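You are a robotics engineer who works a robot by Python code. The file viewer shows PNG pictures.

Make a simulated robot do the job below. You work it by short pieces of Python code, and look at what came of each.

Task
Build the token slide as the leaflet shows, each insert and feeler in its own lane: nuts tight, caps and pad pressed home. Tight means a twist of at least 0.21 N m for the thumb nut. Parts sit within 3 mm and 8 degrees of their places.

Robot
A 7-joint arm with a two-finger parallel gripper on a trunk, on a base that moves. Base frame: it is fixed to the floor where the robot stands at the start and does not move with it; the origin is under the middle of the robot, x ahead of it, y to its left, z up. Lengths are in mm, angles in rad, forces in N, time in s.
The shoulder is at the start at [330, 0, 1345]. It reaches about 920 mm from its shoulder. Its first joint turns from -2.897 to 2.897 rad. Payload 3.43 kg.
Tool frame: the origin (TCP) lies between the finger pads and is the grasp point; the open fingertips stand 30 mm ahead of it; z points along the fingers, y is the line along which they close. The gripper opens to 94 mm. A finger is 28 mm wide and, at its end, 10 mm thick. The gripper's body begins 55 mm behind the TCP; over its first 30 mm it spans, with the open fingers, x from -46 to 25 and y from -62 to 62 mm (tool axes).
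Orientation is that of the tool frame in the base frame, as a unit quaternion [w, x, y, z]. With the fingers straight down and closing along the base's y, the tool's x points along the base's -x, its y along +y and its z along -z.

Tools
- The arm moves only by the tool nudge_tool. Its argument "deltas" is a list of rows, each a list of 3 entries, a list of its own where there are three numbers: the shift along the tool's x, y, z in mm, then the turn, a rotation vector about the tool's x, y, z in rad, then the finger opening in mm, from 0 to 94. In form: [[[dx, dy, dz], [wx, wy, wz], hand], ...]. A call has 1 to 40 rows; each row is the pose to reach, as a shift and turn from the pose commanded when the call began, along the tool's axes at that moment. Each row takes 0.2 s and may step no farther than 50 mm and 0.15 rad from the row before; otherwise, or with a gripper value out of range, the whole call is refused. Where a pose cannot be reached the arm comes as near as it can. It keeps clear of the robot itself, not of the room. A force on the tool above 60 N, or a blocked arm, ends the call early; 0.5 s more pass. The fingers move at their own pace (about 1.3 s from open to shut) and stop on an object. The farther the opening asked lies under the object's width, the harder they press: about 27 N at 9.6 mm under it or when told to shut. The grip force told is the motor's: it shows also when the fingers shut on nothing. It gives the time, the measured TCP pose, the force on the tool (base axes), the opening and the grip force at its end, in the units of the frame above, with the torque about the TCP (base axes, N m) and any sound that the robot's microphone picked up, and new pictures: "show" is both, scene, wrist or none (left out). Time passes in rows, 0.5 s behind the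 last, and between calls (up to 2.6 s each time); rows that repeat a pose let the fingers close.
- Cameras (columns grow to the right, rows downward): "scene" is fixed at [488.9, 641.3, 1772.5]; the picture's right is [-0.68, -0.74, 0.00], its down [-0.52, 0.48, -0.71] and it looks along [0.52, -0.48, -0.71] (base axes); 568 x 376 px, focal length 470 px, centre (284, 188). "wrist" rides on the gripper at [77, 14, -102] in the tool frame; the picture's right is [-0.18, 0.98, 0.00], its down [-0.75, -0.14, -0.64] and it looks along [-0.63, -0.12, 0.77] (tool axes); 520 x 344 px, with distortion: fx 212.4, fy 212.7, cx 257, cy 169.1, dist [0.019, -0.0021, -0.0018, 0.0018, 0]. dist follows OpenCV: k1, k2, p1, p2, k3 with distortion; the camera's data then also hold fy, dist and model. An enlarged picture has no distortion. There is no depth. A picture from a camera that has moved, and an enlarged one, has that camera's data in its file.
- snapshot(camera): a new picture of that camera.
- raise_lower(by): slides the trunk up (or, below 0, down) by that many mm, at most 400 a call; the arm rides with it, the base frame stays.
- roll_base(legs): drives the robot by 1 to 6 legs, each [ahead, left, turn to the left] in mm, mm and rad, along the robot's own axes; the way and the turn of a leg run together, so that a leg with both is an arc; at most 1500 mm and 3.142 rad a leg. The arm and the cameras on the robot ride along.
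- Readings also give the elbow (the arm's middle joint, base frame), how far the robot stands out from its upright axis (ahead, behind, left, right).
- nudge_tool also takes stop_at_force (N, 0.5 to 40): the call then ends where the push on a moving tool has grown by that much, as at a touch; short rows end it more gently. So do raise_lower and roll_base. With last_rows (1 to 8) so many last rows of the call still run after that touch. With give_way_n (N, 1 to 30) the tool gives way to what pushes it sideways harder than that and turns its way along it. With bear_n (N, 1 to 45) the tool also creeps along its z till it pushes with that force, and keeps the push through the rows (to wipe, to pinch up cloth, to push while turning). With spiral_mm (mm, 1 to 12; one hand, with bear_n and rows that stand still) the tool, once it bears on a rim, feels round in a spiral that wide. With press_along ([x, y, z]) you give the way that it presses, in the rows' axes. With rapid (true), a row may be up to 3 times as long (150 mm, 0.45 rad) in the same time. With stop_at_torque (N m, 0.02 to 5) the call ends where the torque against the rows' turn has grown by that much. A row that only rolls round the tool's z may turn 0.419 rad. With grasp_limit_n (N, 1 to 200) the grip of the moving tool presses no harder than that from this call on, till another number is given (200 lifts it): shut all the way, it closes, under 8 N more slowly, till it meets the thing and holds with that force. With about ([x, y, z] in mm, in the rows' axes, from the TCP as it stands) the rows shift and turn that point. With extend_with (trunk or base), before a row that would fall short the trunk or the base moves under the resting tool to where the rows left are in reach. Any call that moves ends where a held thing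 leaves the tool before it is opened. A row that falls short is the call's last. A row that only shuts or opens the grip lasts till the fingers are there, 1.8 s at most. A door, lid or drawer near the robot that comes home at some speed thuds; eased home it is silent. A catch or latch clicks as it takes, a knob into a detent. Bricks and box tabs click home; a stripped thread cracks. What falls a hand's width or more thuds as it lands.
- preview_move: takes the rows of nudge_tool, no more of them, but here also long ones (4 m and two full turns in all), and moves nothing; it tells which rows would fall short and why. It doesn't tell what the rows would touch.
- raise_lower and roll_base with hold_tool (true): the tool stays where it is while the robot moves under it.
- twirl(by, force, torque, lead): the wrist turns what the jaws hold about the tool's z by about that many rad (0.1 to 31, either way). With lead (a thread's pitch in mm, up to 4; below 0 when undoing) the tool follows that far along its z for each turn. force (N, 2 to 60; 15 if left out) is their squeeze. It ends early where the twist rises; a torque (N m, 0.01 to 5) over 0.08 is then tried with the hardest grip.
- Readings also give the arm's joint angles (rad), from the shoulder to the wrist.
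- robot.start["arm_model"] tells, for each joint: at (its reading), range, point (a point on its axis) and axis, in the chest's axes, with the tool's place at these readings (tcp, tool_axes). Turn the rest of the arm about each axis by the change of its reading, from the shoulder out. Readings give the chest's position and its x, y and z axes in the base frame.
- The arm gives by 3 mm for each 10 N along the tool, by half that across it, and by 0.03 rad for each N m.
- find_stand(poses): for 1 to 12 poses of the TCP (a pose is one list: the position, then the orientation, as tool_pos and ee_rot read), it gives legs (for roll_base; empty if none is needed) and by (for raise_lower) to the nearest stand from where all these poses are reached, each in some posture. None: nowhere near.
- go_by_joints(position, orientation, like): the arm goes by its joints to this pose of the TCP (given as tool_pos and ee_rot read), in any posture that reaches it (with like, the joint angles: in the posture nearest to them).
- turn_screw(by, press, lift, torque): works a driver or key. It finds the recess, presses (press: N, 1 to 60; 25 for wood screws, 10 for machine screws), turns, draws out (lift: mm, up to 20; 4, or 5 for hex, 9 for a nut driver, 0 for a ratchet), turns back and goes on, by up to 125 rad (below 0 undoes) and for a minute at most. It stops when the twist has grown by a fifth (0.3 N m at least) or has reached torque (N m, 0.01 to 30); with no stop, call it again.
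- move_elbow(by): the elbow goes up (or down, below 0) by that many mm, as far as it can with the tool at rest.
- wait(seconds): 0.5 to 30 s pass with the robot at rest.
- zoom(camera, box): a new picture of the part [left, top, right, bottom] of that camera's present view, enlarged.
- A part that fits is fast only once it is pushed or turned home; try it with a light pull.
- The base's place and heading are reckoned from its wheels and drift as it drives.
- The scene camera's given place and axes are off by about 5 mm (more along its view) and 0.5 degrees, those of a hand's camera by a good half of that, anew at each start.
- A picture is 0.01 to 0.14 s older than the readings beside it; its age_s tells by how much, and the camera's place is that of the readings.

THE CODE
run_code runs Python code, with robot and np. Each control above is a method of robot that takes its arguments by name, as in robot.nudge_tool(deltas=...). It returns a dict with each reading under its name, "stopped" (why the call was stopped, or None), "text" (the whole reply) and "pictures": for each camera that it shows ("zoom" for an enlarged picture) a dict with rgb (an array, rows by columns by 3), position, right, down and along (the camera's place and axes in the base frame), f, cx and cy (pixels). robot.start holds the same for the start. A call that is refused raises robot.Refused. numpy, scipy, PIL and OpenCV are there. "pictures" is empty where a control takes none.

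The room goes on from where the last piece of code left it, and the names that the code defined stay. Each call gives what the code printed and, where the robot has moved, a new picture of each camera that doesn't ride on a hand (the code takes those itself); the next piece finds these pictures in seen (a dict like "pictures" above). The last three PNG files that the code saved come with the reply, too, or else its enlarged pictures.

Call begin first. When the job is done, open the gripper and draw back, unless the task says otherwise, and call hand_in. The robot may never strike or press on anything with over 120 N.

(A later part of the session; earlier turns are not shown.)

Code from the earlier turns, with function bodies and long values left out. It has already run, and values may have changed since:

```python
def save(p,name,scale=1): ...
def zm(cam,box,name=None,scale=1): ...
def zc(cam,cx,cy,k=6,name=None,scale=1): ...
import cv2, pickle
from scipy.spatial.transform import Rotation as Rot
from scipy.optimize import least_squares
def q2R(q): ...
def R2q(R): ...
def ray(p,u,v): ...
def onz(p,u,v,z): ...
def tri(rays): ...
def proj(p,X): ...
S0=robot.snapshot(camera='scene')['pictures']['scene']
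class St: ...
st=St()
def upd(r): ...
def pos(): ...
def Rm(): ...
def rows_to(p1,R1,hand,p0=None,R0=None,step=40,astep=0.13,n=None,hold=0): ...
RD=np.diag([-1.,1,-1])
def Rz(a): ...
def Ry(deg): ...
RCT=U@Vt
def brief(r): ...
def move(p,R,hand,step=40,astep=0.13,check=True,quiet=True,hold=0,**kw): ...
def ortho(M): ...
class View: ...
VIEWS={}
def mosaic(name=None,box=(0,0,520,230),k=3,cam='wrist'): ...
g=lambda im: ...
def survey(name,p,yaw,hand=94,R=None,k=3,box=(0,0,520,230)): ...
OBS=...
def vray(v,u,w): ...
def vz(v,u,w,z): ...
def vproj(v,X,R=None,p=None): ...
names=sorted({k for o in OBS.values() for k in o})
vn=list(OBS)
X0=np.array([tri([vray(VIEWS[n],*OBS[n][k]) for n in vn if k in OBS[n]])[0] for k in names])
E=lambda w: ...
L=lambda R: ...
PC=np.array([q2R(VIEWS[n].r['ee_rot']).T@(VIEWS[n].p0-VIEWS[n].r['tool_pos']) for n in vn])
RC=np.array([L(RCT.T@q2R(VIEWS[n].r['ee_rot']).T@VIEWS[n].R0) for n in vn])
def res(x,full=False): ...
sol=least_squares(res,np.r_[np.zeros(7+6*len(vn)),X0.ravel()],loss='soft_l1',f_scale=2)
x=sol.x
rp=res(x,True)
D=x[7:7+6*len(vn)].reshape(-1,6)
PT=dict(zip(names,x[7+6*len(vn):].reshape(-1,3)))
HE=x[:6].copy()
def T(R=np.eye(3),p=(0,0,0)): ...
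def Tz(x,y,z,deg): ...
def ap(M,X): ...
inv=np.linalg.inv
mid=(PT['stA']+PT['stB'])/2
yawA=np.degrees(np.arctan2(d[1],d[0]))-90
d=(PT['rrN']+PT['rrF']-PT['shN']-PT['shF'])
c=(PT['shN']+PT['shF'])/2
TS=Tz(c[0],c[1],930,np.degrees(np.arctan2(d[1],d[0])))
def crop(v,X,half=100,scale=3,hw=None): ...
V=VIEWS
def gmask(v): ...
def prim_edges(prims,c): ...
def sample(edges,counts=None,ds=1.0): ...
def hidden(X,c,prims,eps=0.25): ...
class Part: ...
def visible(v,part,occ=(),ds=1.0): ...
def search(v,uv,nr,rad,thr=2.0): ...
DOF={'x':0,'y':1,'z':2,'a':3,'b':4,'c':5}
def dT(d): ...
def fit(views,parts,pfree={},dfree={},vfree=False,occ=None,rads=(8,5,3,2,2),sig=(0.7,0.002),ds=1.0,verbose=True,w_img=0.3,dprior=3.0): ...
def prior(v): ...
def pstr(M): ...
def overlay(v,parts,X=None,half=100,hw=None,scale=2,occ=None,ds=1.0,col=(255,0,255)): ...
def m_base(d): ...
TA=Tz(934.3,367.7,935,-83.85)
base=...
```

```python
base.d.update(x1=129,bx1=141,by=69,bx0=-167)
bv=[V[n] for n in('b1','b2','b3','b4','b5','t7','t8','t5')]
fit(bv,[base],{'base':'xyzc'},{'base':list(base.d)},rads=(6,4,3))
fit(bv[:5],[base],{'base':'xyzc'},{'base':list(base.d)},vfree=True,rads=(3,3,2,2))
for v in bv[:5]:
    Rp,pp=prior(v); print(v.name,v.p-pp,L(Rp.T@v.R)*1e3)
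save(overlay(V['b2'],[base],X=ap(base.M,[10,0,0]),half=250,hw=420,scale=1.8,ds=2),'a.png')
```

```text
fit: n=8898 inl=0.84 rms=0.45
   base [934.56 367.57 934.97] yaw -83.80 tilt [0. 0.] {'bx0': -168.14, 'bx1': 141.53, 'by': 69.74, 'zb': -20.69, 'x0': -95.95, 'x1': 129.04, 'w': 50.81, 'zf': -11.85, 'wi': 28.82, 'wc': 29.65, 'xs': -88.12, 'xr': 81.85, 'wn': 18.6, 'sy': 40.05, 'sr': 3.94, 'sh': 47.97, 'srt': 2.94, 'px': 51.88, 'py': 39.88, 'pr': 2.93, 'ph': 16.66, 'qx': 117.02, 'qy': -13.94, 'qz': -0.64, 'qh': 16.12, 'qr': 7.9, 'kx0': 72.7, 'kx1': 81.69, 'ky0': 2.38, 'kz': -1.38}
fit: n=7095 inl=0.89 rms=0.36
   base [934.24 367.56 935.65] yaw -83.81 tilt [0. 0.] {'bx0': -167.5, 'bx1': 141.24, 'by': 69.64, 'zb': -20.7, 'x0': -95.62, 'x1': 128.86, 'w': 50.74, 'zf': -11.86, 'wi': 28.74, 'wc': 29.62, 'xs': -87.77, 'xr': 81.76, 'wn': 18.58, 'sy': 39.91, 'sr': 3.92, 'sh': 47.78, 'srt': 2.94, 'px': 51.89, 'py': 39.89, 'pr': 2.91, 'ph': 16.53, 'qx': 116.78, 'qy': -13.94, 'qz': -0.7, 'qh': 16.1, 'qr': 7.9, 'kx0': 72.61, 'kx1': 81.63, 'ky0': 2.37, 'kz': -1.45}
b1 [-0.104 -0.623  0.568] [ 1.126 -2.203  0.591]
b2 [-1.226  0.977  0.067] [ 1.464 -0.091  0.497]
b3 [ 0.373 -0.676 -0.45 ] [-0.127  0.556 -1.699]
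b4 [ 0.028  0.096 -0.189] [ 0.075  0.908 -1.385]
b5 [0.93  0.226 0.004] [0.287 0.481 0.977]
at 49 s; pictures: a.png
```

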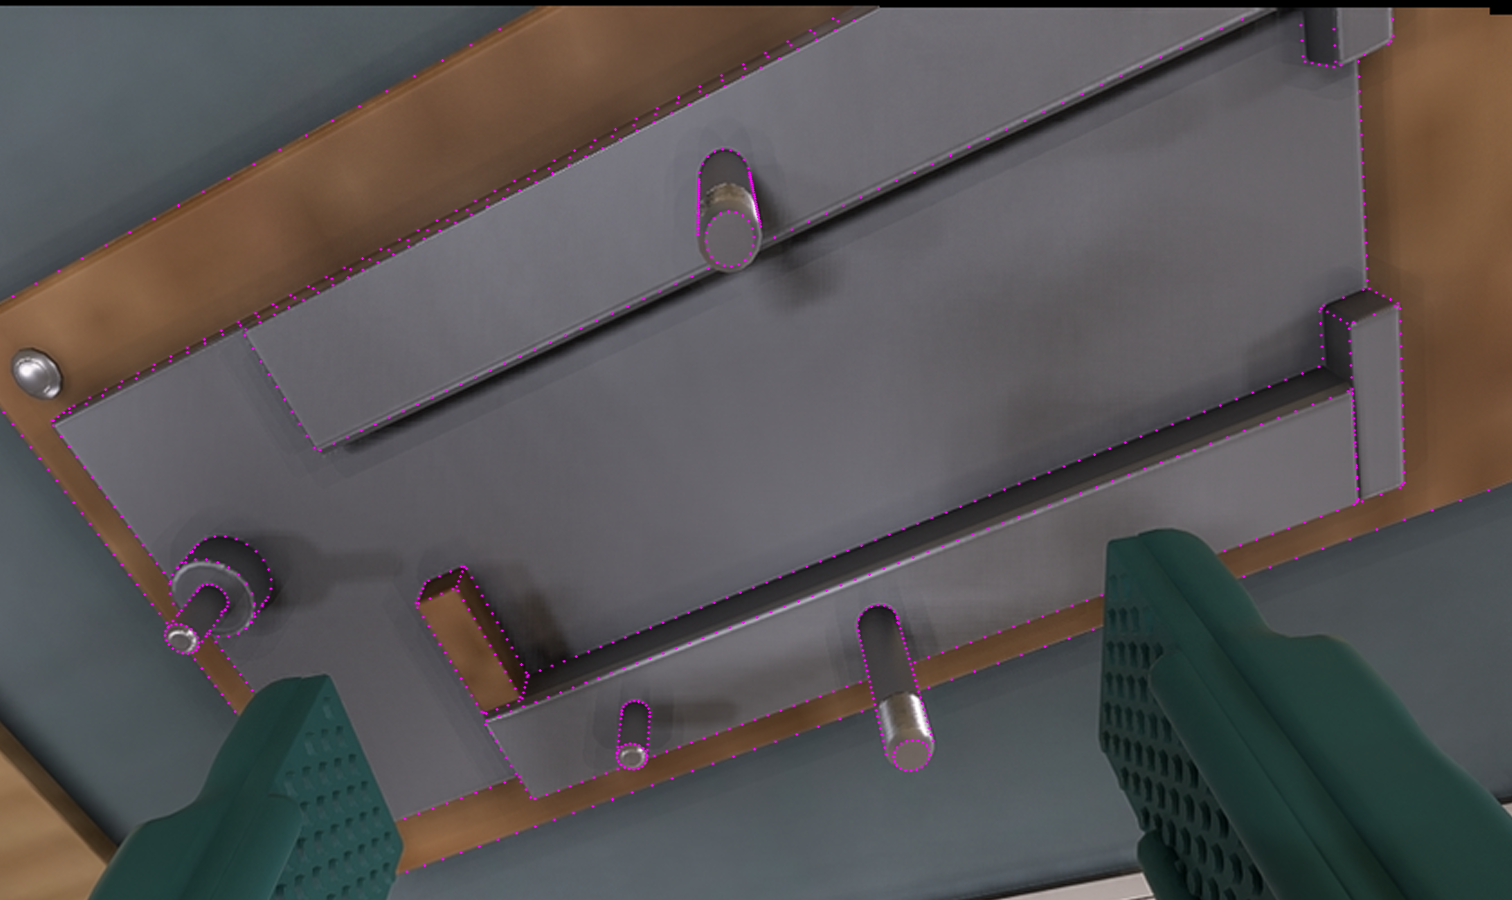

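```python
def tp(**o): 
    X,e=tri([vray(V[k],*uv) for k,uv in o.items()]); return X,max(e)
Si=inv(TS)
def pr(name,M,**o):
    X,e=tp(**o); print(name,X.round(1),ap(inv(M),X).round(1),round(e,2)); return X
pr('neck front near top',TS,t2=(1363,183),t0=(997,469),t7=(231,354))
pr('neck root near',TS,t2=(1162,238),t4=(905,150),t3=(1157,178))
for k,uv in dict(s1a=(891,195),s1b=(911,186),s1c=(909,265),s5a=(1011,143),s5b=(1034,134),s5c=(1042,213)).items(): print(k,ap(Si,vz(V['t4'],*uv,930)).round(1))
pr('tab top near front',TS,t2=(1383,222),t3=(1349,29))
pr('tab top far front',TS,t2=(1361,294),t3=(1386,68))
pr('tray corner',np.eye(4),t7=(1084,209),b5=(428,14))
pr('pad c1',np.eye(4),t0=(878,159),t4=(502,276),t5=(508,329))
pr('pad c2',np.eye(4),t0=(813,240),t4=(582,322),t5=(540,355))
for k,uv in dict(a=(839,119),b=(878,159),c=(813,240),d=(778,210)).items(): print(k,vz(V['t0'],*uv,931).round(1))
for k,uv in dict(a=(184,310),b=(274,305),c=(379,511),d=(316,517)).items(): print('blue',k,vz(V['t1'],*uv,915.7).round(1))
for k,uv in dict(a=(734,152),b=(881,55),c=(900,103),d=(759,194),t1=(738,124),t5=(858,42)).items(): print('rack',k,vz(V['t2'],*uv,919.3).round(1))
print('pawl tip',vz(V['t7'],302,409,919.6))
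for k,uv in dict(a=(554,143),b=(637,113),c=(644,136),d=(562,167)).items(): print('k2',k,vz(V['t1'],*uv,933.5).round(1))
for k,uv in dict(a=(962,255),b=(1043,233),c=(1044,247),d=(966,270)).items(): print('f2',k,vz(V['t1'],*uv,937).round(1))
for k,uv in dict(i3=(783,77)).items(): print(k,vz(V['t1'],*uv,933.5).round(1))
for k,uv in dict(i1=(896,202),i2=(725,275),i3=(576,337)).items(): print(k,vz(V['t8'],*uv,933.5).round(1))
def grid(ims,nc):
    ims=list(ims)
    while len(ims)%nc: ims.append(np.zeros_like(ims[0]))
    return np.vstack([np.hstack(ims[i:i+nc]) for i in range(0,len(ims),nc)])
save(grid([crop(V['b5'],[961,115,930],70,2.5),crop(V['b5'],[896,109,925],70,2.5),crop(V['b4'],PT['nut1'],70,2.5),crop(V['t7'],PT['sp2'],70,2.5),crop(V['t2'],PT['barA'],70,2.5),crop(V['t2'],PT['pawl'],70,2.5),crop(V['t2'],PT['cap2'],70,2.5),crop(V['t2'],ap(TS,[-55,0,8]),70,2.5)],4),'a.png')
```

```text
neck front near top [1175.8   84.1  929.7] [-55.2 -15.9  -0.3] 0.78
neck root near [1181.3   29.8  930.1] [ -0.6 -16.2   0.1] 0.31
s1a [ 11.3 -24.3   0. ]
s1b [ 11.1 -17.1   0. ]
s1c [ 37.9 -24.4   0. ]
s5a [10.6 17.3  0. ]
s5b [10.8 24.8  0. ]
s5c [37.6 24.4  0. ]
tab top near front [1182.8   82.5  944.2] [-52.9  -9.1  14.2] 0.6
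tab top far front [1204.1   85.4  942.6] [-53.5  12.4  12.6] 0.36
tray corner [847.  155.9 908. ] [847.  155.9 908. ] 0.42
pad c1 [1037.4   35.5  941.4] [1037.4   35.5  941.4] 5.47
pad c2 [1051.3   14.4  961.7] [1051.3   14.4  961.7] 9.06
a [1024.7   28.3  931. ]
b [1038.4   39.6  931. ]
c [1060.    15.2  931. ]
d [1047.9    4.8  931. ]
blue a [ 941.9 -229.4  915.7]
blue b [ 946.4 -195.5  915.7]
blue c [1045.6 -214.5  915.7]
blue d [1043.4 -245.9  915.7]
rack a [1135.9  -94.5  919.3]
rack b [1120.2  -50.1  919.3]
rack c [1132.5  -45.5  919.3]
rack d [1148.6  -89.4  919.3]
rack t1 [1129.   -91.9  919.3]
rack t5 [1116.2  -56.   919.3]
pawl tip [1178.609  116.263  919.6  ]
k2 a [912.9 -67.8 933.5]
k2 b [910.1 -41.7 933.5]
k2 c [916.  -41.5 933.5]
k2 d [919.3 -68.  933.5]
f2 a [966.5  49.  937. ]
f2 b [964.3  73.9 937. ]
f2 c [968.8  74.7 937. ]
f2 d [971.7  50.4 937. ]
i3 [909.2   0.5 933.5]
i1 [897.3 110.2 933.5]
i2 [903.3  55.2 933.5]
i3 [908.8   0.3 933.5]
at 49 s; pictures: a.png
```

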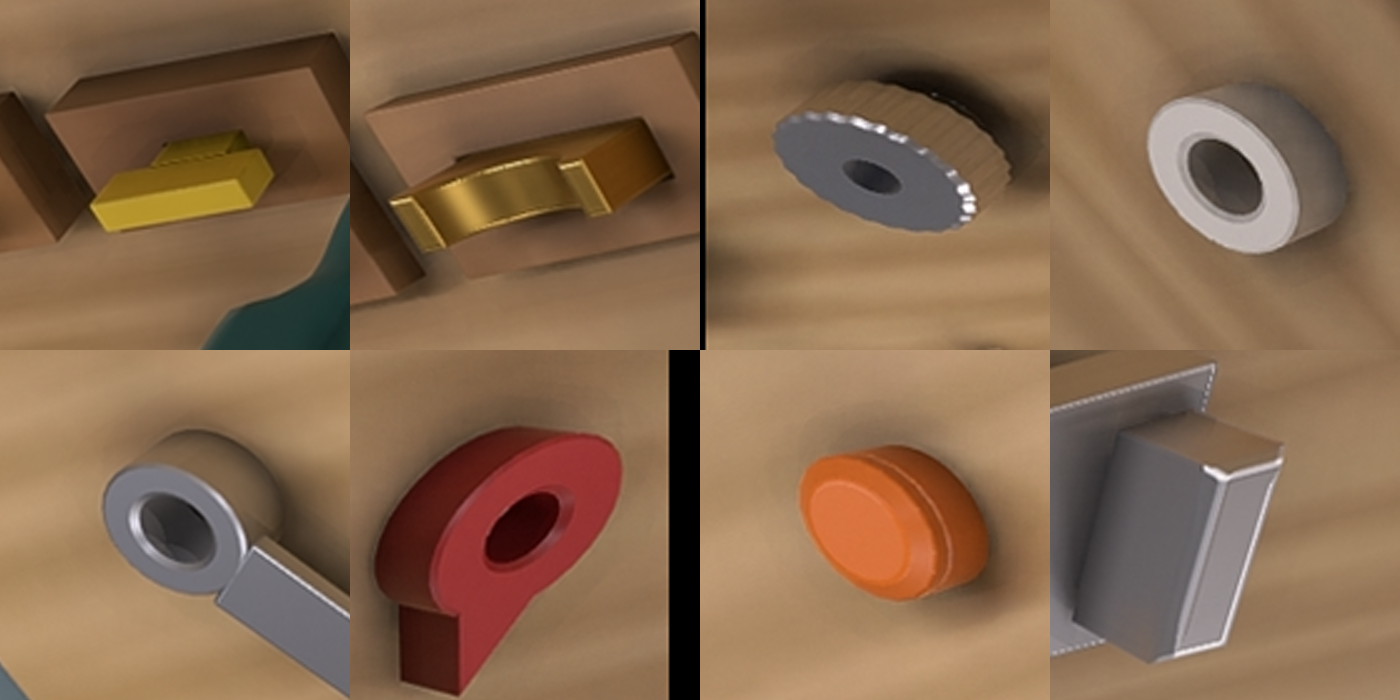

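```python
def m_slide(d):
    o=[('box',0,d.L,-d.w,d.w,-d.h,0),('box',d.xn,0,-d.wn,d.wn,-d.h,0),('box',d.t0,d.t1,-d.tw,d.tw,0,d.th)]
    for i in range(-2,3):
        y=i*d.pitch; o.append(('poly',[(d.s0,y-d.sw,0),(d.s1,y-d.sw,0),(d.s1,y+d.sw,0),(d.s0,y+d.sw,0)]))
    o+=[('cyl',d.r1,d.ry,d.rr,0,d.rh),('cyl',d.r2,d.ry,d.rr,0,d.rh),('cyl',d.sx,d.sy,d.sr,0,d.sh)]
    return o
def m_ring(d): return [('cyl',0,0,d.r,-d.h,0),('circ',0,0,0,d.ri)]
def m_cap(d): return [('cyl',0,0,d.r,-d.h,-d.c),('circ',0,0,0,d.ri),('ocyl',0,0,d.ri,-d.h,0)]
def m_pawl(d): return m_ring(d)+[('line',(d.b,s*d.bw,0),(d.tip,0,0)) for s in(1,-1)]+[('line',(d.tip,0,0),(d.tip,0,-d.h)),('obox',0,d.b+3,-3,3,-d.h,0)]
def m_rack(d):
    o=[('circ',s*d.p,0,0,d.ri) for s in(1,-1)]+[('obox',-d.L,d.L,d.y0,d.y1+2,-d.h,0)]
    for z in(0,-d.h): o+=[('line',(-d.L,d.y0,z),(d.L,d.y0,z))]+[('line',(s*d.L,d.y0,z),(s*d.L,d.y1,z)) for s in(1,-1)]
    for i in range(5):
        x=-d.L+d.L*0.4*i; o+=[('line',(x,d.y1,0),(x+d.L*0.2,d.y2,0)),('line',(x+d.L*0.2,d.y2,0),(x+d.L*0.4,d.y1,0))]
    return o
def m_spring(d): return [q for s in(1,-1) for q in(('cyl',s*d.p,0,d.r,-d.h,0),('circ',s*d.p,0,0,d.ri))]+[('obox',-d.p+5,d.p-5,-4.5,4.5,-d.h,0)]
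def m_bar(d): return [q for s in(1,-1) for q in(('cyl',s*d.p,0,d.r,-d.h,0),('circ',s*d.p,0,0,d.ri))]+[('box',-d.p+d.r-1,d.p-d.r+1,-d.w,d.w,-d.t,0)]
def m_blue(d):
    o=[('box',-d.L,d.L,-d.w,d.w,-d.h,0)]+[('circ',s*d.p,0,0,d.ri) for s in(1,-1)]
    for i in range(-2,3):
        x=i*d.pitch; o.append(('poly',[(x-d.sw,-d.sl,0),(x+d.sw,-d.sl,0),(x+d.sw,d.sl,0),(x-d.sw,d.sl,0)]))
    return o
def m_box(d): return [('box',-d.L,d.L,-d.w,d.w,-d.h,0)]
def m_brass(d):
    o=[]
    for s in(1,-1):
        lo,hi=sorted((s*d.a,s*d.L)); o+=[('poly',[(lo,-d.w,0),(hi,-d.w,0),(hi,d.w,0),(lo,d.w,0)]),('obox',lo,hi,-d.w,d.w,-d.h,0)]
        o+=[('line',(s*d.L,t*d.w,0),(s*d.L,t*d.w,-d.h)) for t in(1,-1)]+[('line',(s*d.L,-d.w,-d.h),(s*d.L,d.w,-d.h)),('line',(-d.L,s*d.w,-d.h),(d.L,s*d.w,-d.h))]
    return o+[('obox',-d.L,d.L,-d.w,d.w,-d.h,-7)]
def m_feel(d): return [('box',-d.L,d.L,-d.w,d.w,-d.t,0),('box',-d.sl,d.sl,-d.w,d.w,-d.h,-d.t)]
def ang(a,b): return np.degrees(np.arctan2(b[1]-a[1],b[0]-a[0]))
PP={}
def add(n,fn,d,c,z,yaw): PP[n]=Part(n,fn,d,Tz(c[0],c[1],z,yaw))
add('slide',m_slide,dict(L=159,w=28,h=11,xn=-55.5,wn=16.3,t0=-53.5,t1=-46,tw=11.5,th=14,pitch=10.4,s0=11,s1=37.8,sw=3.6,r1=119.3,r2=149.3,ry=12.5,rr=2.9,rh=10,sx=129,sy=-14,sr=2.9,sh=13.7),TS[:3,3],930,-83.92)
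for n in('sp1','sp2'): add(n,m_ring,dict(r=9,h=14,ri=4.7),PT[n],924,0)
for n in('nut1','nut2'): add(n,m_ring,dict(r=16,h=10,ri=3.9),PT[n],925.4,0)
add('cap1',m_cap,dict(r=7,h=11,c=1.5,ri=5),PT['cap1'],921.5,0); add('cap2',m_cap,dict(r=7,h=11,c=1.5,ri=5),vz(V['t5'],1176,159,921.5),921.5,0)
add('pawl',m_pawl,dict(r=8.5,h=9,ri=3.7,b=7.5,bw=4,tip=17),PT['pawl'],919.6,ang(PT['pawl'],[1178.6,116.3]))
add('rack',m_rack,dict(p=15,ri=3.5,L=23.5,y0=-6.5,y1=6.5,y2=11.5,h=9),(PT['RA']+PT['RB'])/2,919.3,ang(PT['RB'],PT['RA']))
add('spring',m_spring,dict(p=37.6,r=7.5,h=8,ri=3.7),(PT['eA']+PT['eB'])/2,918,ang(PT['eA'],PT['eB']))
bA=vz(V['t3'],715,551,924);bB=vz(V['t3'],863,551,924)
add('bar',m_bar,dict(p=40,r=8.5,h=14,ri=4.8,w=5,t=4),(bA+bB)/2,924,ang(bA,bB))
add('blue',m_blue,dict(L=51,w=16.5,h=5.5,p=40,ri=4.5,pitch=10.4,sw=3,sl=6.5),(PT['blN']+PT['blF'])/2,915.7,ang(PT['blN'],PT['blF']))
add('pad',m_box,dict(L=16.5,w=9,h=20),(1042.7,22),930.5,-46)
for n,c in dict(i1=(897.3,110.2),i2=(903.3,55.2),i3=(909,0.4)).items(): add(n,m_brass,dict(L=13,w=3,h=17,a=10),c,933.5,-84)
for n in('k1','k2'): add(n,m_box,dict(L=13,w=3,h=17),PT[n],933.5,-84)
for n,c in dict(f1=(962.3,116.8),f2=(968,62.2),f3=(973.5,7.4)).items(): add(n,m_feel,dict(L=12.5,w=2.4,t=6,sl=6,h=14),c,937,-84)
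tv=[V['t%d'%i] for i in range(9)]
allp=list(PP.values())
fit(tv,allp,{n:'xyzc' for n in PP},rads=(6,4),verbose=False)
fit(tv+bv[:5],allp+[base],{n:'xyzc' for n in list(PP)+['base']},{n:list(PP[n].d) for n in PP},vfree=True,rads=(4,3,2,2),dprior=1.5)
```

```text
fit: n=32784 inl=0.89 rms=0.35
   slide [1197.22 31.17 930.18] yaw -83.86 tilt [0. 0.] {'L': 158.98, 'w': 28.01, 'h': 11.15, 'xn': -55.35, 'wn': 16.7, 't0': -53.65, 't1': -45.73, 'tw': 11.91, 'th': 13.81, 'pitch': 10.48, 's0': 10.58, 's1': 37.77, 'sw': 3.59, 'r1': 119.28, 'r2': 149.25, 'ry': 12.1, 'rr': 2.94, 'rh': 9.89, 'sx': 129.3, 'sy': -13.91, 'sr': 2.95, 'sh': 13.27}
   sp1 [1139.99 11.66 924.31] yaw 0.19 tilt [0. 0.] {'r': 8.95, 'h': 12.84, 'ri': 4.38}
   sp2 [1092.68 34.00 924.37] yaw 0.23 tilt [0. 0.] {'r': 8.92, 'h': 13.13, 'ri': 4.35}
   nut1 [1014.46 109.84 925.20] yaw 0.11 tilt [0. 0.] {'r': 14.68, 'h': 8.42, 'ri': 3.93}
   nut2 [984.64 -101.07 925.07] yaw 0.10 tilt [0. 0.] {'r': 14.74, 'h': 8.59, 'ri': 4.19}
   cap1 [1144.82 146.58 924.14] yaw -0.00 tilt [0. 0.] {'r': 6.86, 'h': 12.57, 'c': 2.04, 'ri': 4.81}
   cap2 [1098.35 -221.81 923.11] yaw 0.03 tilt [0. 0.] {'r': 6.87, 'h': 12.08, 'c': 1.53, 'ri': 4.88}
   pawl [1161.50 115.61 919.32] yaw 3.77 tilt [0. 0.] {'r': 8.96, 'h': 7.88, 'ri': 3.35, 'b': 7.59, 'bw': 4.21, 'tip': 17.76}
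   rack [1134.18 -69.82 919.18] yaw 109.81 tilt [0. 0.] {'p': 14.99, 'ri': 3.52, 'L': 24.01, 'y0': -6.42, 'y1': 6.9, 'y2': 12.62, 'h': 8.0}
   spring [1051.50 -95.54 919.13] yaw -73.38 tilt [0. 0.] {'p': 37.48, 'r': 7.42, 'h': 7.78, 'ri': 3.37}
   bar [1187.25 -193.83 923.85] yaw 34.23 tilt [0. 0.] {'p': 39.98, 'r': 8.99, 'h': 12.97, 'ri': 4.47, 'w': 5.82, 't': 3.07}
   blue [995.15 -221.93 916.20] yaw -8.24 tilt [0. 0.] {'L': 50.88, 'w': 15.89, 'h': 5.41, 'p': 39.99, 'ri': 4.6, 'pitch': 10.5, 'sw': 2.85, 'sl': 6.5}
   pad [1043.04 22.10 930.64] yaw -48.67 tilt [0. 0.] {'L': 16.83, 'w': 8.81, 'h': 19.78}
   i1 [896.77 110.01 934.57] yaw -82.68 tilt [0. 0.] {'L': 13.2, 'w': 3.33, 'h': 16.56, 'a': 10.01}
   i2 [902.93 55.27 934.59] yaw -83.68 tilt [0. 0.] {'L': 13.19, 'w': 3.32, 'h': 16.47, 'a': 9.96}
   i3 [908.84 0.54 934.81] yaw -83.49 tilt [0. 0.] {'L': 13.15, 'w': 3.22, 'h': 16.87, 'a': 9.97}
   k1 [920.57 -108.73 934.52] yaw -83.54 tilt [0. 0.] {'L': 13.22, 'w': 3.29, 'h': 17.34}
   k2 [914.84 -54.13 934.96] yaw -83.92 tilt [0. 0.] {'L': 13.28, 'w': 3.08, 'h': 17.07}
   f1 [961.61 116.96 938.24] yaw -83.71 tilt [0. 0.] {'L': 11.93, 'w': 2.44, 't': 8.61, 'sl': 6.32, 'h': 13.56}
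   f2 [967.55 62.23 938.13] yaw -83.65 tilt [0. 0.] {'L': 11.93, 'w': 2.43, 't': 8.4, 'sl': 6.3, 'h': 13.31}
   f3 [973.45 7.59 938.07] yaw -83.53 tilt [0. 0.] {'L': 11.9, 'w': 2.43, 't': 8.41, 'sl': 6.32, 'h': 13.21}
   base [934.42 367.23 935.37] yaw -83.83 tilt [0. 0.] {}
at 49 s; pictures: none, as the robot has not moved
```

```python
def ov(vn_,n,half=70,scale=2.5,dz=-4,hw=None): 
    p=PP[n]; return overlay(V[vn_] if isinstance(vn_,str) else vn_,[p],X=p.M[:3,3]+[0,0,dz],half=half,scale=scale,hw=hw)
save(grid([ov('b5','f1'),ov('b5','i1'),ov('b4','nut1'),ov('t7','sp2'),ov('t1','k1'),ov('t2','pawl'),ov('t2','cap2'),ov('t1','pad'),ov('t2','rack',100,1.75),ov('t3','bar',100,1.75),ov('t1','blue',140,1.25),ov('t0','spring',140,1.25)],4),'a.png')
save(overlay(V['t2'],[PP['slide']],X=ap(PP['slide'].M,[35,0,0]),half=180,hw=400,scale=1.8),'b.png')
for v in tv+bv[:5]:
    Rp,pp=prior(v); print(v.name,v.p-pp,L(Rp.T@v.R)*1e3)
```

```text
t0 [-0.175  0.101 -0.506] [1.254 0.998 0.113]
t1 [-0.246  0.68   0.544] [-0.969 -0.681 -0.673]
t2 [-0.017  0.003  0.723] [0.481 1.117 0.761]
t3 [ 0.359 -0.462  0.227] [0.754 0.028 0.316]
t4 [ 0.012  0.407 -0.331] [ 1.524  0.067 -1.574]
t5 [-1.128  0.339 -0.598] [-1.404 -1.754 -1.736]
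t6 [ 0.615 -0.655  0.262] [-0.049  0.485 -1.276]
t7 [-0.725  1.062  0.166] [-0.365 -0.005 -0.465]
t8 [ 0.534 -0.129  0.463] [ 0.674 -0.239 -0.353]
b1 [ 0.007 -0.873  0.335] [ 1.51  -2.555  0.755]
b2 [-1.057  0.708 -0.184] [ 1.496 -0.645  1.044]
b3 [ 0.54  -1.012 -0.725] [-0.131  0.512 -1.384]
b4 [ 0.291 -0.338 -0.387] [ 0.546  1.195 -1.145]
b5 [0.989 0.17  0.01 ] [ 0.099 -0.9    0.569]
at 49 s; pictures: a.png, b.png
```

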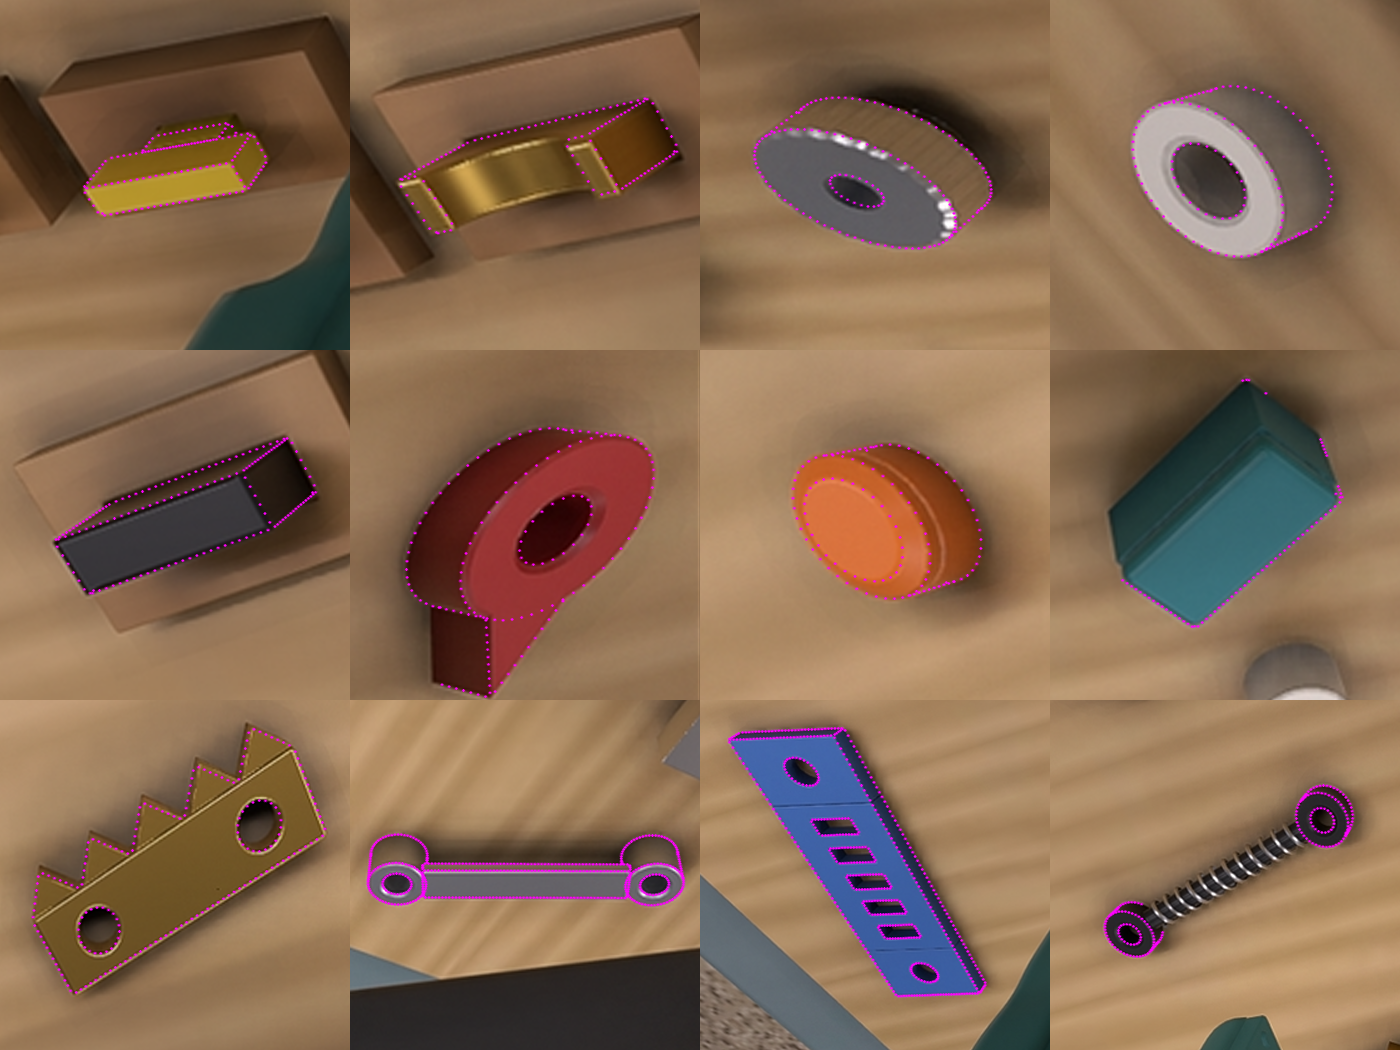

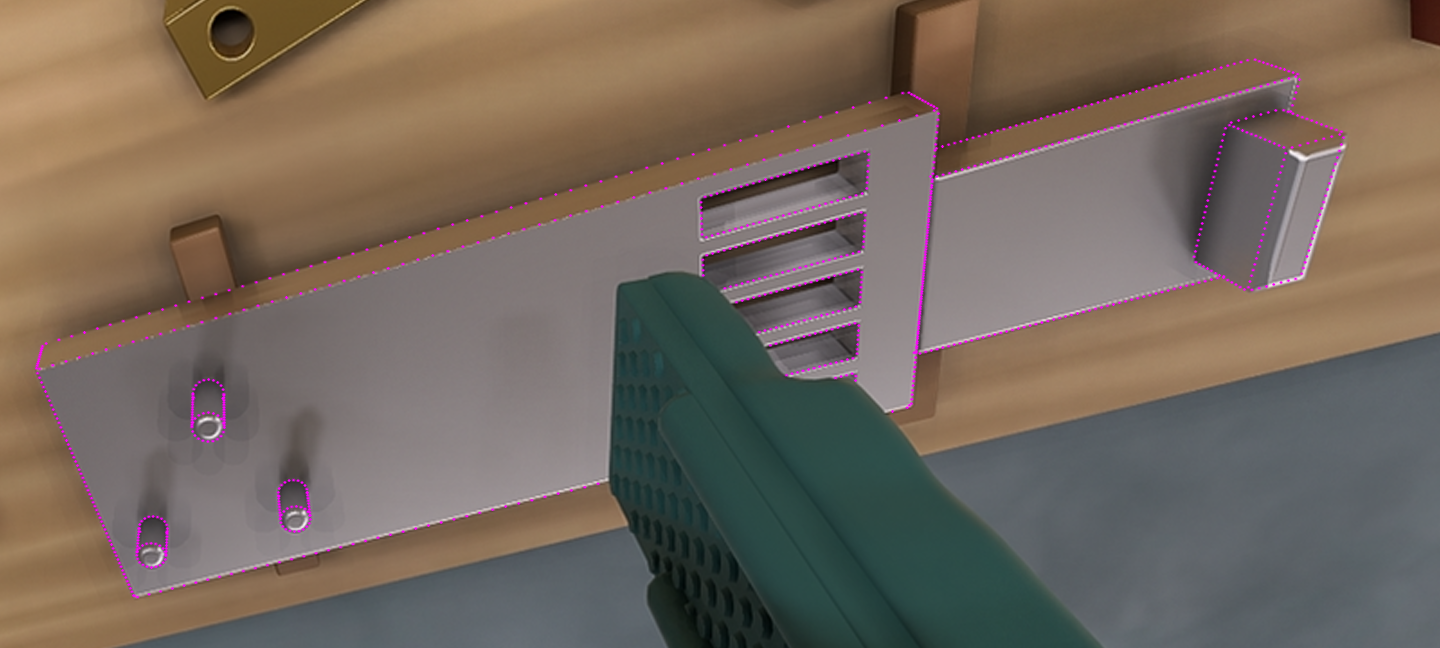

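```python
RCn=RCT@E(RC.mean(0)); PCn=np.array([77.2,13.8,-102.5])
TC=T(RCn@E(HE[3:]),PCn+RCn@HE[:3])   # true camera in the tool frame
print(TC)
def toolview(v):
    w=View(); w.__dict__.update(v.__dict__); w.R=TC[:3,:3].copy(); w.p=TC[:3,3].copy(); return w
def ony(v,u,w,y):
    o,d=vray(v,u,w); return o+d*(y-o[1])/d[1]
w=toolview(V['t8'])
for uv in[(553,373),(594,467),(577,521),(537,452),(462,635)]: print('L',ony(w,*uv,-47).round(1))
for uv in[(986,297),(982,411),(1003,461),(1009,373),(1112,555)]: print('R',ony(w,*uv,47).round(1))
r=move([960,40,1060],Ry(-6),40,hold=6); g40=mosaic('g40',box=(170,60,343,230),k=3)
r=move([960,40,1060],Ry(-6),0,hold=8); brief(r); g0=mosaic('g0',box=(170,60,343,230),k=3)
save(np.hstack([g40.img,g0.img]),'a.png',1.5)
u,w_=proj(S0,[960,40,1070])[0]; print(u,w_); zc('scene',u,w_,5,'b.png',1.5)
```

```text
[[  -0.181   -0.753   -0.632   74.028]
 [   0.984   -0.14    -0.115   10.536]
 [  -0.002   -0.643    0.766 -102.572]
 [   0.       0.       0.       1.   ]]
L [ 14.9 -47.   23.3]
L [-11.2 -47.   23.1]
L [-11.6 -47.    3.5]
L [  9.1 -47.    1.5]
L [  7.3 -47.  -42.7]
R [13.9 47.  26.1]
R [-13.7  47.   25.4]
R [-15.6  47.    8.1]
R [ 5.8 47.   8.4]
R [  3.9  47.  -39.8]
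time_s=53.3 tool_pos=[960.4, 39.2, 1060.0] ee_rot=[-0.002, 0.05, 0.999, 0.0] contact_force=[-1.0, 0.2, 0.1] ft_torque=[0.01, 0.02, 0.0] finger_gap=0.0 grasp_force=20.2 | stopped:  ['mean force: [-0.16, -0.07, 0.08]']
341.24136826714937 170.80989455481003
at 53 s; pictures: scene, a.png, b.png
```

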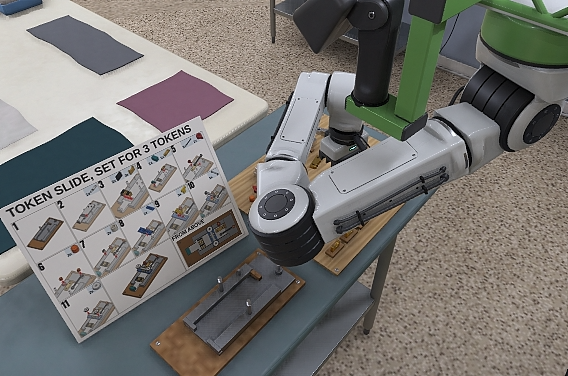

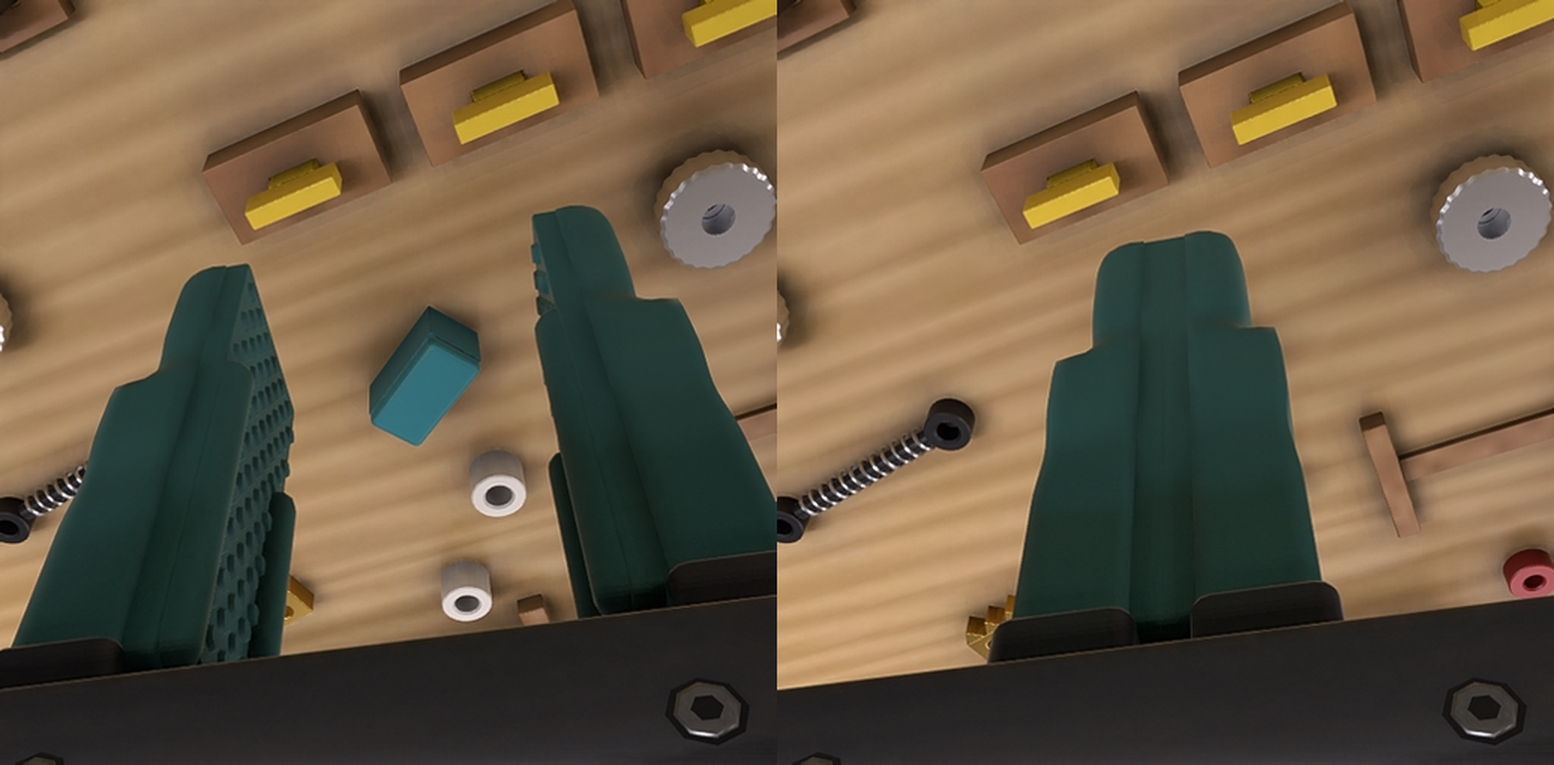

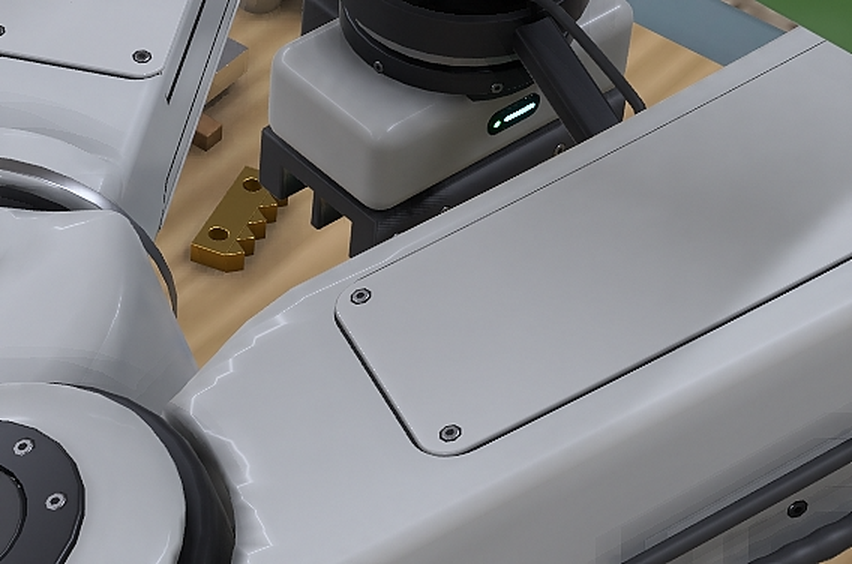

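```python
STATIC=[p for n,p in PP.items() if n!='pad']+[base]
HAND=[0.0]
def look(parts=None,name=None,k=3,box=(0,0,520,230),occ=None,verbose=False,rads=(8,5,3,2,2)):
    v=mosaic(name,box=box,k=k); v.R,v.p=prior(v)
    parts=STATIC if parts is None else parts
    f=fit([v],parts,vfree=True,verbose=False,occ=(parts if occ is None else occ),rads=rads)
    v.T=T(v.R,v.p)@inv(TC); v.f=f; st.v=v; st.T=v.T.copy()
    if verbose: print('tool',tstr(v.T),'read',st.r['tool_pos'],f"n={f['n']} inl={f['inl']:.2f}",'sd',f['sd'][:3].round(2))
    return v
def tstr(M): return pstr(M@T(RD.T))
def rel(D,hand,n=None,hold=1,step=40,astep=0.13,**kw):
    d=D[:3,3]; w=L(D[:3,:3])
    if n is None: n=max(1,int(np.ceil(max(np.linalg.norm(d)/step,np.linalg.norm(w)/astep))))
    rows=[[list(map(float,d*i/n)),list(map(float,w*i/n)),float(hand)] for i in range(1,n+1)]; rows+=[rows[-1]]*hold
    r=upd(robot.nudge_tool(deltas=rows,**kw))
    if r['stopped']: brief(r)
    return r
move([1105,-160,1000],Ry(-6),0,hold=2); v=look(verbose=True)
for d in([0.3,0,0],[0.3,0,0],[-0.6,0,0],[0,0.5,0],[0,-0.5,0],[0,0,0],[0,0,10],[0,0,10]):
    T0=st.T; rel(T(p=d),0); v=look(); e=inv(T0)@v.T; print(d,e[:3,3].round(2),(L(e[:3,:3])*1e3).round(1),(np.array(st.r['tool_pos'])-v.T[:3,3]).round(1),v.f['n'])
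```

```text
tool [1104.43 -162.34 1002.45] yaw -6.26 tilt [-0.02 -0.15] read [1104.2, -162.1, 1001.4] n=1658 inl=0.91 sd [0.17 0.14 0.11]
[0.3, 0, 0] [0.7  1.04 0.01] [ 1.1 -2.6  0.3] [-0.8 -0.8  0.3] 1662
[0.3, 0, 0] [-0.23  0.34  0.05] [-0.1  0.3 -0.3] [-0.9 -0.8  0.3] 1663
[-0.6, 0, 0] [-0.43  0.35  0.69] [-0.2  0.6 -0.1] [ 0.3  1.8 -0.4] 1665
[0, 0.5, 0] [0.01 0.6  0.01] [-0.4  0.4  0.2] [-0.3  0.   0.6] 1634
[0, -0.5, 0] [-0.01 -0.02 -0.07] [ 0.1 -0.1  0. ] [-0.3 -0.1  0.6] 1634
[0, 0, 0] [ 0.01 -0.01 -0.01] [-0. -0.  0.] [-0.3 -0.1  0.6] 1635
[0, 0, 10] [0.9  0.36 9.  ] [ 0.1 -0.6  0.1] [-0.2 -0.1  0. ] 1574
[0, 0, 10] [-0.5  -0.71 10.27] [-0.5  0.6 -0.2] [ 1.   0.2 -0.2] 1491
at 60 s; pictures: scene, 380_zoom.png, 381_zoom.png, 382_zoom.png
```

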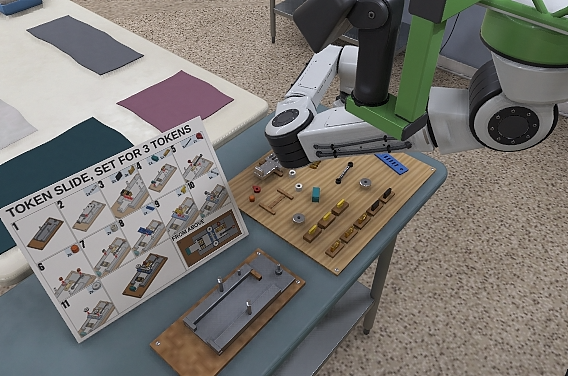

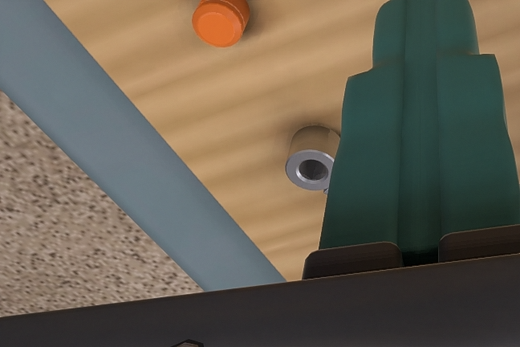

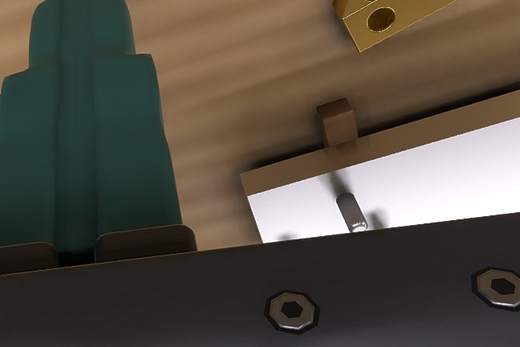

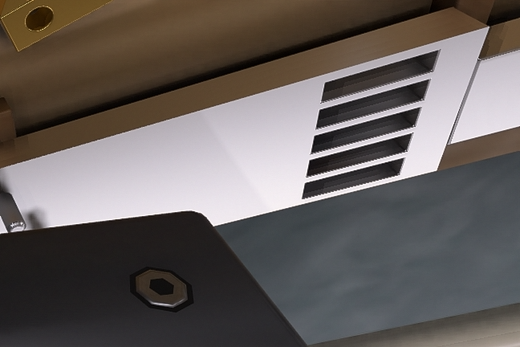

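```python
def blank(): save(np.zeros((8,8,3),np.uint8),'z.png')
def ql(): return look(k=2,box=(0,0,520,172))
LOG=[]
def series(steps,**kw):
    C=np.zeros(3); T00=st.T
    for d in steps:
        T0=st.T; r=rel(T(p=d),0,**kw); v=ql(); e=inv(T0)@v.T; C+=d; ee=inv(T00)@v.T
        print(d,'step',e[:3,3].round(2),'cum err',(ee[:3,3]-C).round(2),(L(ee[:3,:3])*1e3).round(1),r['joint angles'],r['chest position'][2]); LOG.append((d,v.T,r))
ql()
series([[0,0,2]]*6+[[0,0,-2]]*4+[[0.4,0,0]]*5+[[-0.4,0,0]]*5)
blank()
```

```text
[0, 0, 2] step [-0.27  0.07  2.7 ] cum err [-0.27  0.07  0.7 ] [ 0.4  0.9 -0.2] [-0.55, 1.124, 1.611, 1.676, -1.107, -1.574, -1.018] 1366.8
[0, 0, 2] step [-0.17  0.27  2.27] cum err [-0.44  0.34  0.97] [ 0.9  0.8 -0. ] [-0.55, 1.121, 1.613, 1.674, -1.103, -1.571, -1.016] 1366.8
[0, 0, 2] step [-0.13 -0.02  1.75] cum err [-0.56  0.32  0.73] [ 0.8  0.2 -0.3] [-0.55, 1.119, 1.614, 1.67, -1.1, -1.567, -1.014] 1366.9
[0, 0, 2] step [ 0.09 -0.18  2.33] cum err [-0.47  0.13  1.06] [ 0.8 -0.2  0.3] [-0.55, 1.115, 1.616, 1.667, -1.096, -1.566, -1.012] 1366.8
[0, 0, 2] step [-0.09  0.05  1.58] cum err [-0.57  0.18  0.64] [ 0.9 -0.3  0.3] [-0.55, 1.114, 1.618, 1.665, -1.094, -1.562, -1.011] 1366.9
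[0, 0, 2] step [-0.19  0.2   2.25] cum err [-0.76  0.38  0.89] [0.7 0.3 0.5] [-0.55, 1.11, 1.621, 1.662, -1.091, -1.56, -1.007] 1366.8
[0, 0, -2] step [-0.13  0.27 -1.95] cum err [-0.89  0.65  0.93] [ 1.5 -0.6 -0. ] [-0.552, 1.112, 1.618, 1.663, -1.093, -1.562, -1.007] 1366.9
[0, 0, -2] step [ 1.   -0.03 -1.75] cum err [0.1  0.62 1.19] [2.2 0.8 1.7] [-0.553, 1.114, 1.616, 1.67, -1.094, -1.567, -1.012] 1366.9
[0, 0, -2] step [ 0.06  0.27 -2.22] cum err [0.16 0.89 0.96] [ 1.1 -0.6  0. ] [-0.553, 1.115, 1.614, 1.672, -1.098, -1.571, -1.012] 1366.9
[0, 0, -2] step [-1.07 -0.3  -1.93] cum err [-0.9   0.6   1.03] [ 0.9 -0.6 -0. ] [-0.55, 1.117, 1.609, 1.672, -1.1, -1.573, -1.012] 1366.9
[0.4, 0, 0] step [ 0.85 -0.66 -0.78] cum err [-0.45 -0.06  0.25] [-1.3 -0.3  7.7] [-0.552, 1.117, 1.611, 1.677, -1.098, -1.574, -1.016] 1366.9
[0.4, 0, 0] step [-0.06  0.07  0.07] cum err [-0.91  0.02  0.32] [-1.2  0.1  7.6] [-0.552, 1.117, 1.611, 1.676, -1.098, -1.574, -1.016] 1366.9
[0.4, 0, 0] step [-0.03  0.03  0.02] cum err [-1.34  0.05  0.33] [-1.2  0.1  7.4] [-0.552, 1.117, 1.611, 1.676, -1.1, -1.574, -1.016] 1366.9
[0.4, 0, 0] step [-0.01 -0.01 -0.03] cum err [-1.74  0.04  0.31] [-1.2  0.   7.5] [-0.552, 1.117, 1.611, 1.676, -1.1, -1.574, -1.016] 1366.9
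[0.4, 0, 0] step [1.82 0.23 0.86] cum err [-0.33  0.28  1.17] [0.6 0.2 0.4] [-0.553, 1.115, 1.613, 1.681, -1.098, -1.576, -1.018] 1366.9
[-0.4, 0, 0] step [-1.01 -0.3   0.28] cum err [-0.94 -0.02  1.45] [ 0.6 -0.1 -0.3] [-0.552, 1.115, 1.611, 1.676, -1.098, -1.574, -1.016] 1366.8
[-0.4, 0, 0] step [ 0.05 -0.04 -0.13] cum err [-0.5  -0.06  1.31] [ 0.9 -0.5 -0. ] [-0.552, 1.115, 1.611, 1.677, -1.098, -1.574, -1.016] 1366.9
[-0.4, 0, 0] step [-0.99 -0.27  0.16] cum err [-1.08 -0.33  1.48] [ 0.9 -0.3 -0.1] [-0.55, 1.115, 1.609, 1.672, -1.098, -1.574, -1.014] 1366.8
[-0.4, 0, 0] step [-0.02 -0.09 -0.09] cum err [-0.7  -0.42  1.39] [ 1.1 -0.5  0.1] [-0.548, 1.115, 1.609, 1.672, -1.098, -1.574, -1.014] 1366.9
[-0.4, 0, 0] step [0.01 0.   0.  ] cum err [-0.29 -0.42  1.39] [ 1.1 -0.6  0.2] [-0.55, 1.115, 1.609, 1.672, -1.098, -1.574, -1.014] 1366.9
at 71 s; pictures: scene, z.png
```

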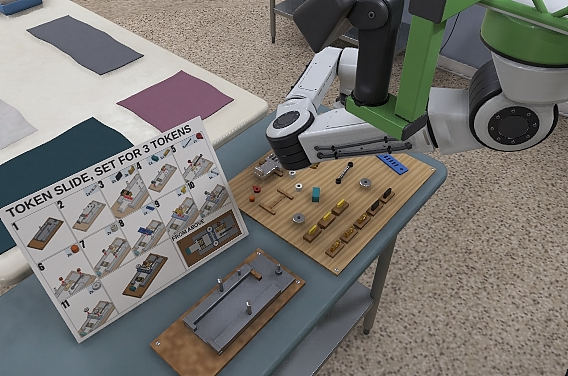

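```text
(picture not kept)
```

```python
for by in(-5,-5,-2,2,10,-10):
    T0=st.T; r=upd(robot.raise_lower(by=by)); v=ql(); print(by,(v.T[:3,3]-T0[:3,3]).round(2),(L(T0[:3,:3].T@v.T[:3,:3])*1e3).round(1),r['joint angles'],r['chest position'],r['time_s'])
print(tstr(st.T))
dz=st.T[2,3]-911.2-30
r=rel(T(p=[0,0,dz-5]),0); ql(); print(tstr(st.T))
r=rel(T(p=[0,0,9]),0,n=18,stop_at_force=3); brief(r); v=look(verbose=True); r=upd(robot.wait(seconds=1)); brief(r)
save(v.img,'a.png')
```

```text
-5 [ 0.76  0.41 -4.56] [-0.2  0.6 -0.2] [-0.55, 1.119, 1.614, 1.669, -1.1, -1.567, -1.012] [690.3, 6.7, 1363.7] 71.2
-5 [ 0.47  0.22 -3.56] [-3.5 -1.7  4.1] [-0.548, 1.122, 1.611, 1.67, -1.103, -1.571, -1.014] [690.3, 5.7, 1357.8] 72.0
-2 [-0.54 -0.51 -3.7 ] [ 3.   2.4 -4.1] [-0.548, 1.119, 1.614, 1.667, -1.1, -1.567, -1.012] [690.3, 5.6, 1357.9] 72.7
2 [0.22 0.38 1.86] [ 0.1 -0.7 -0.1] [-0.548, 1.121, 1.611, 1.669, -1.101, -1.571, -1.012] [690.3, 5.7, 1357.9] 73.2
10 [-0.14 -0.2  10.02] [ 0.3 -0.2  0.4] [-0.548, 1.126, 1.613, 1.672, -1.108, -1.569, -1.018] [690.6, 5.7, 1364.4] 74.0
-10 [ 0.29  0.03 -9.31] [-0.   0.2 -0.4] [-0.548, 1.119, 1.614, 1.667, -1.1, -1.567, -1.011] [690.4, 6.2, 1359.5] 74.7
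[1105.56 -160.44 967.78] yaw -6.22 tilt [-0.08 -0.11]
[1104.19 -160.57 945.73] yaw -6.28 tilt [-0.06 -0.04]
time_s=79.3 tool_pos=[1106.6, -159.2, 938.6] ee_rot=[0.0, 0.055, 0.998, 0.001] contact_force=[0.4, 0.0, 2.1] ft_torque=[-0.02, 0.01, 0.05] finger_gap=0.0 grasp_force=20.6 | stopped:  
tool [1105.23 -159.53 937.90] yaw -6.22 tilt [-0.07 -0.1 ] read [1106.6, -159.2, 938.6] n=870 inl=0.74 sd [0.12 0.12 0.08]
time_s=80.3 tool_pos=[1106.6, -159.2, 938.6] ee_rot=[0.0, 0.055, 0.998, 0.001] contact_force=[1.4, -0.2, 3.6] ft_torque=[-0.01, 0.04, 0.04] finger_gap=0.0 grasp_force=20.9 | stopped:  ['mean force: [0.36, -0.11, 2.35]']
at 80 s; pictures: scene, a.png
```

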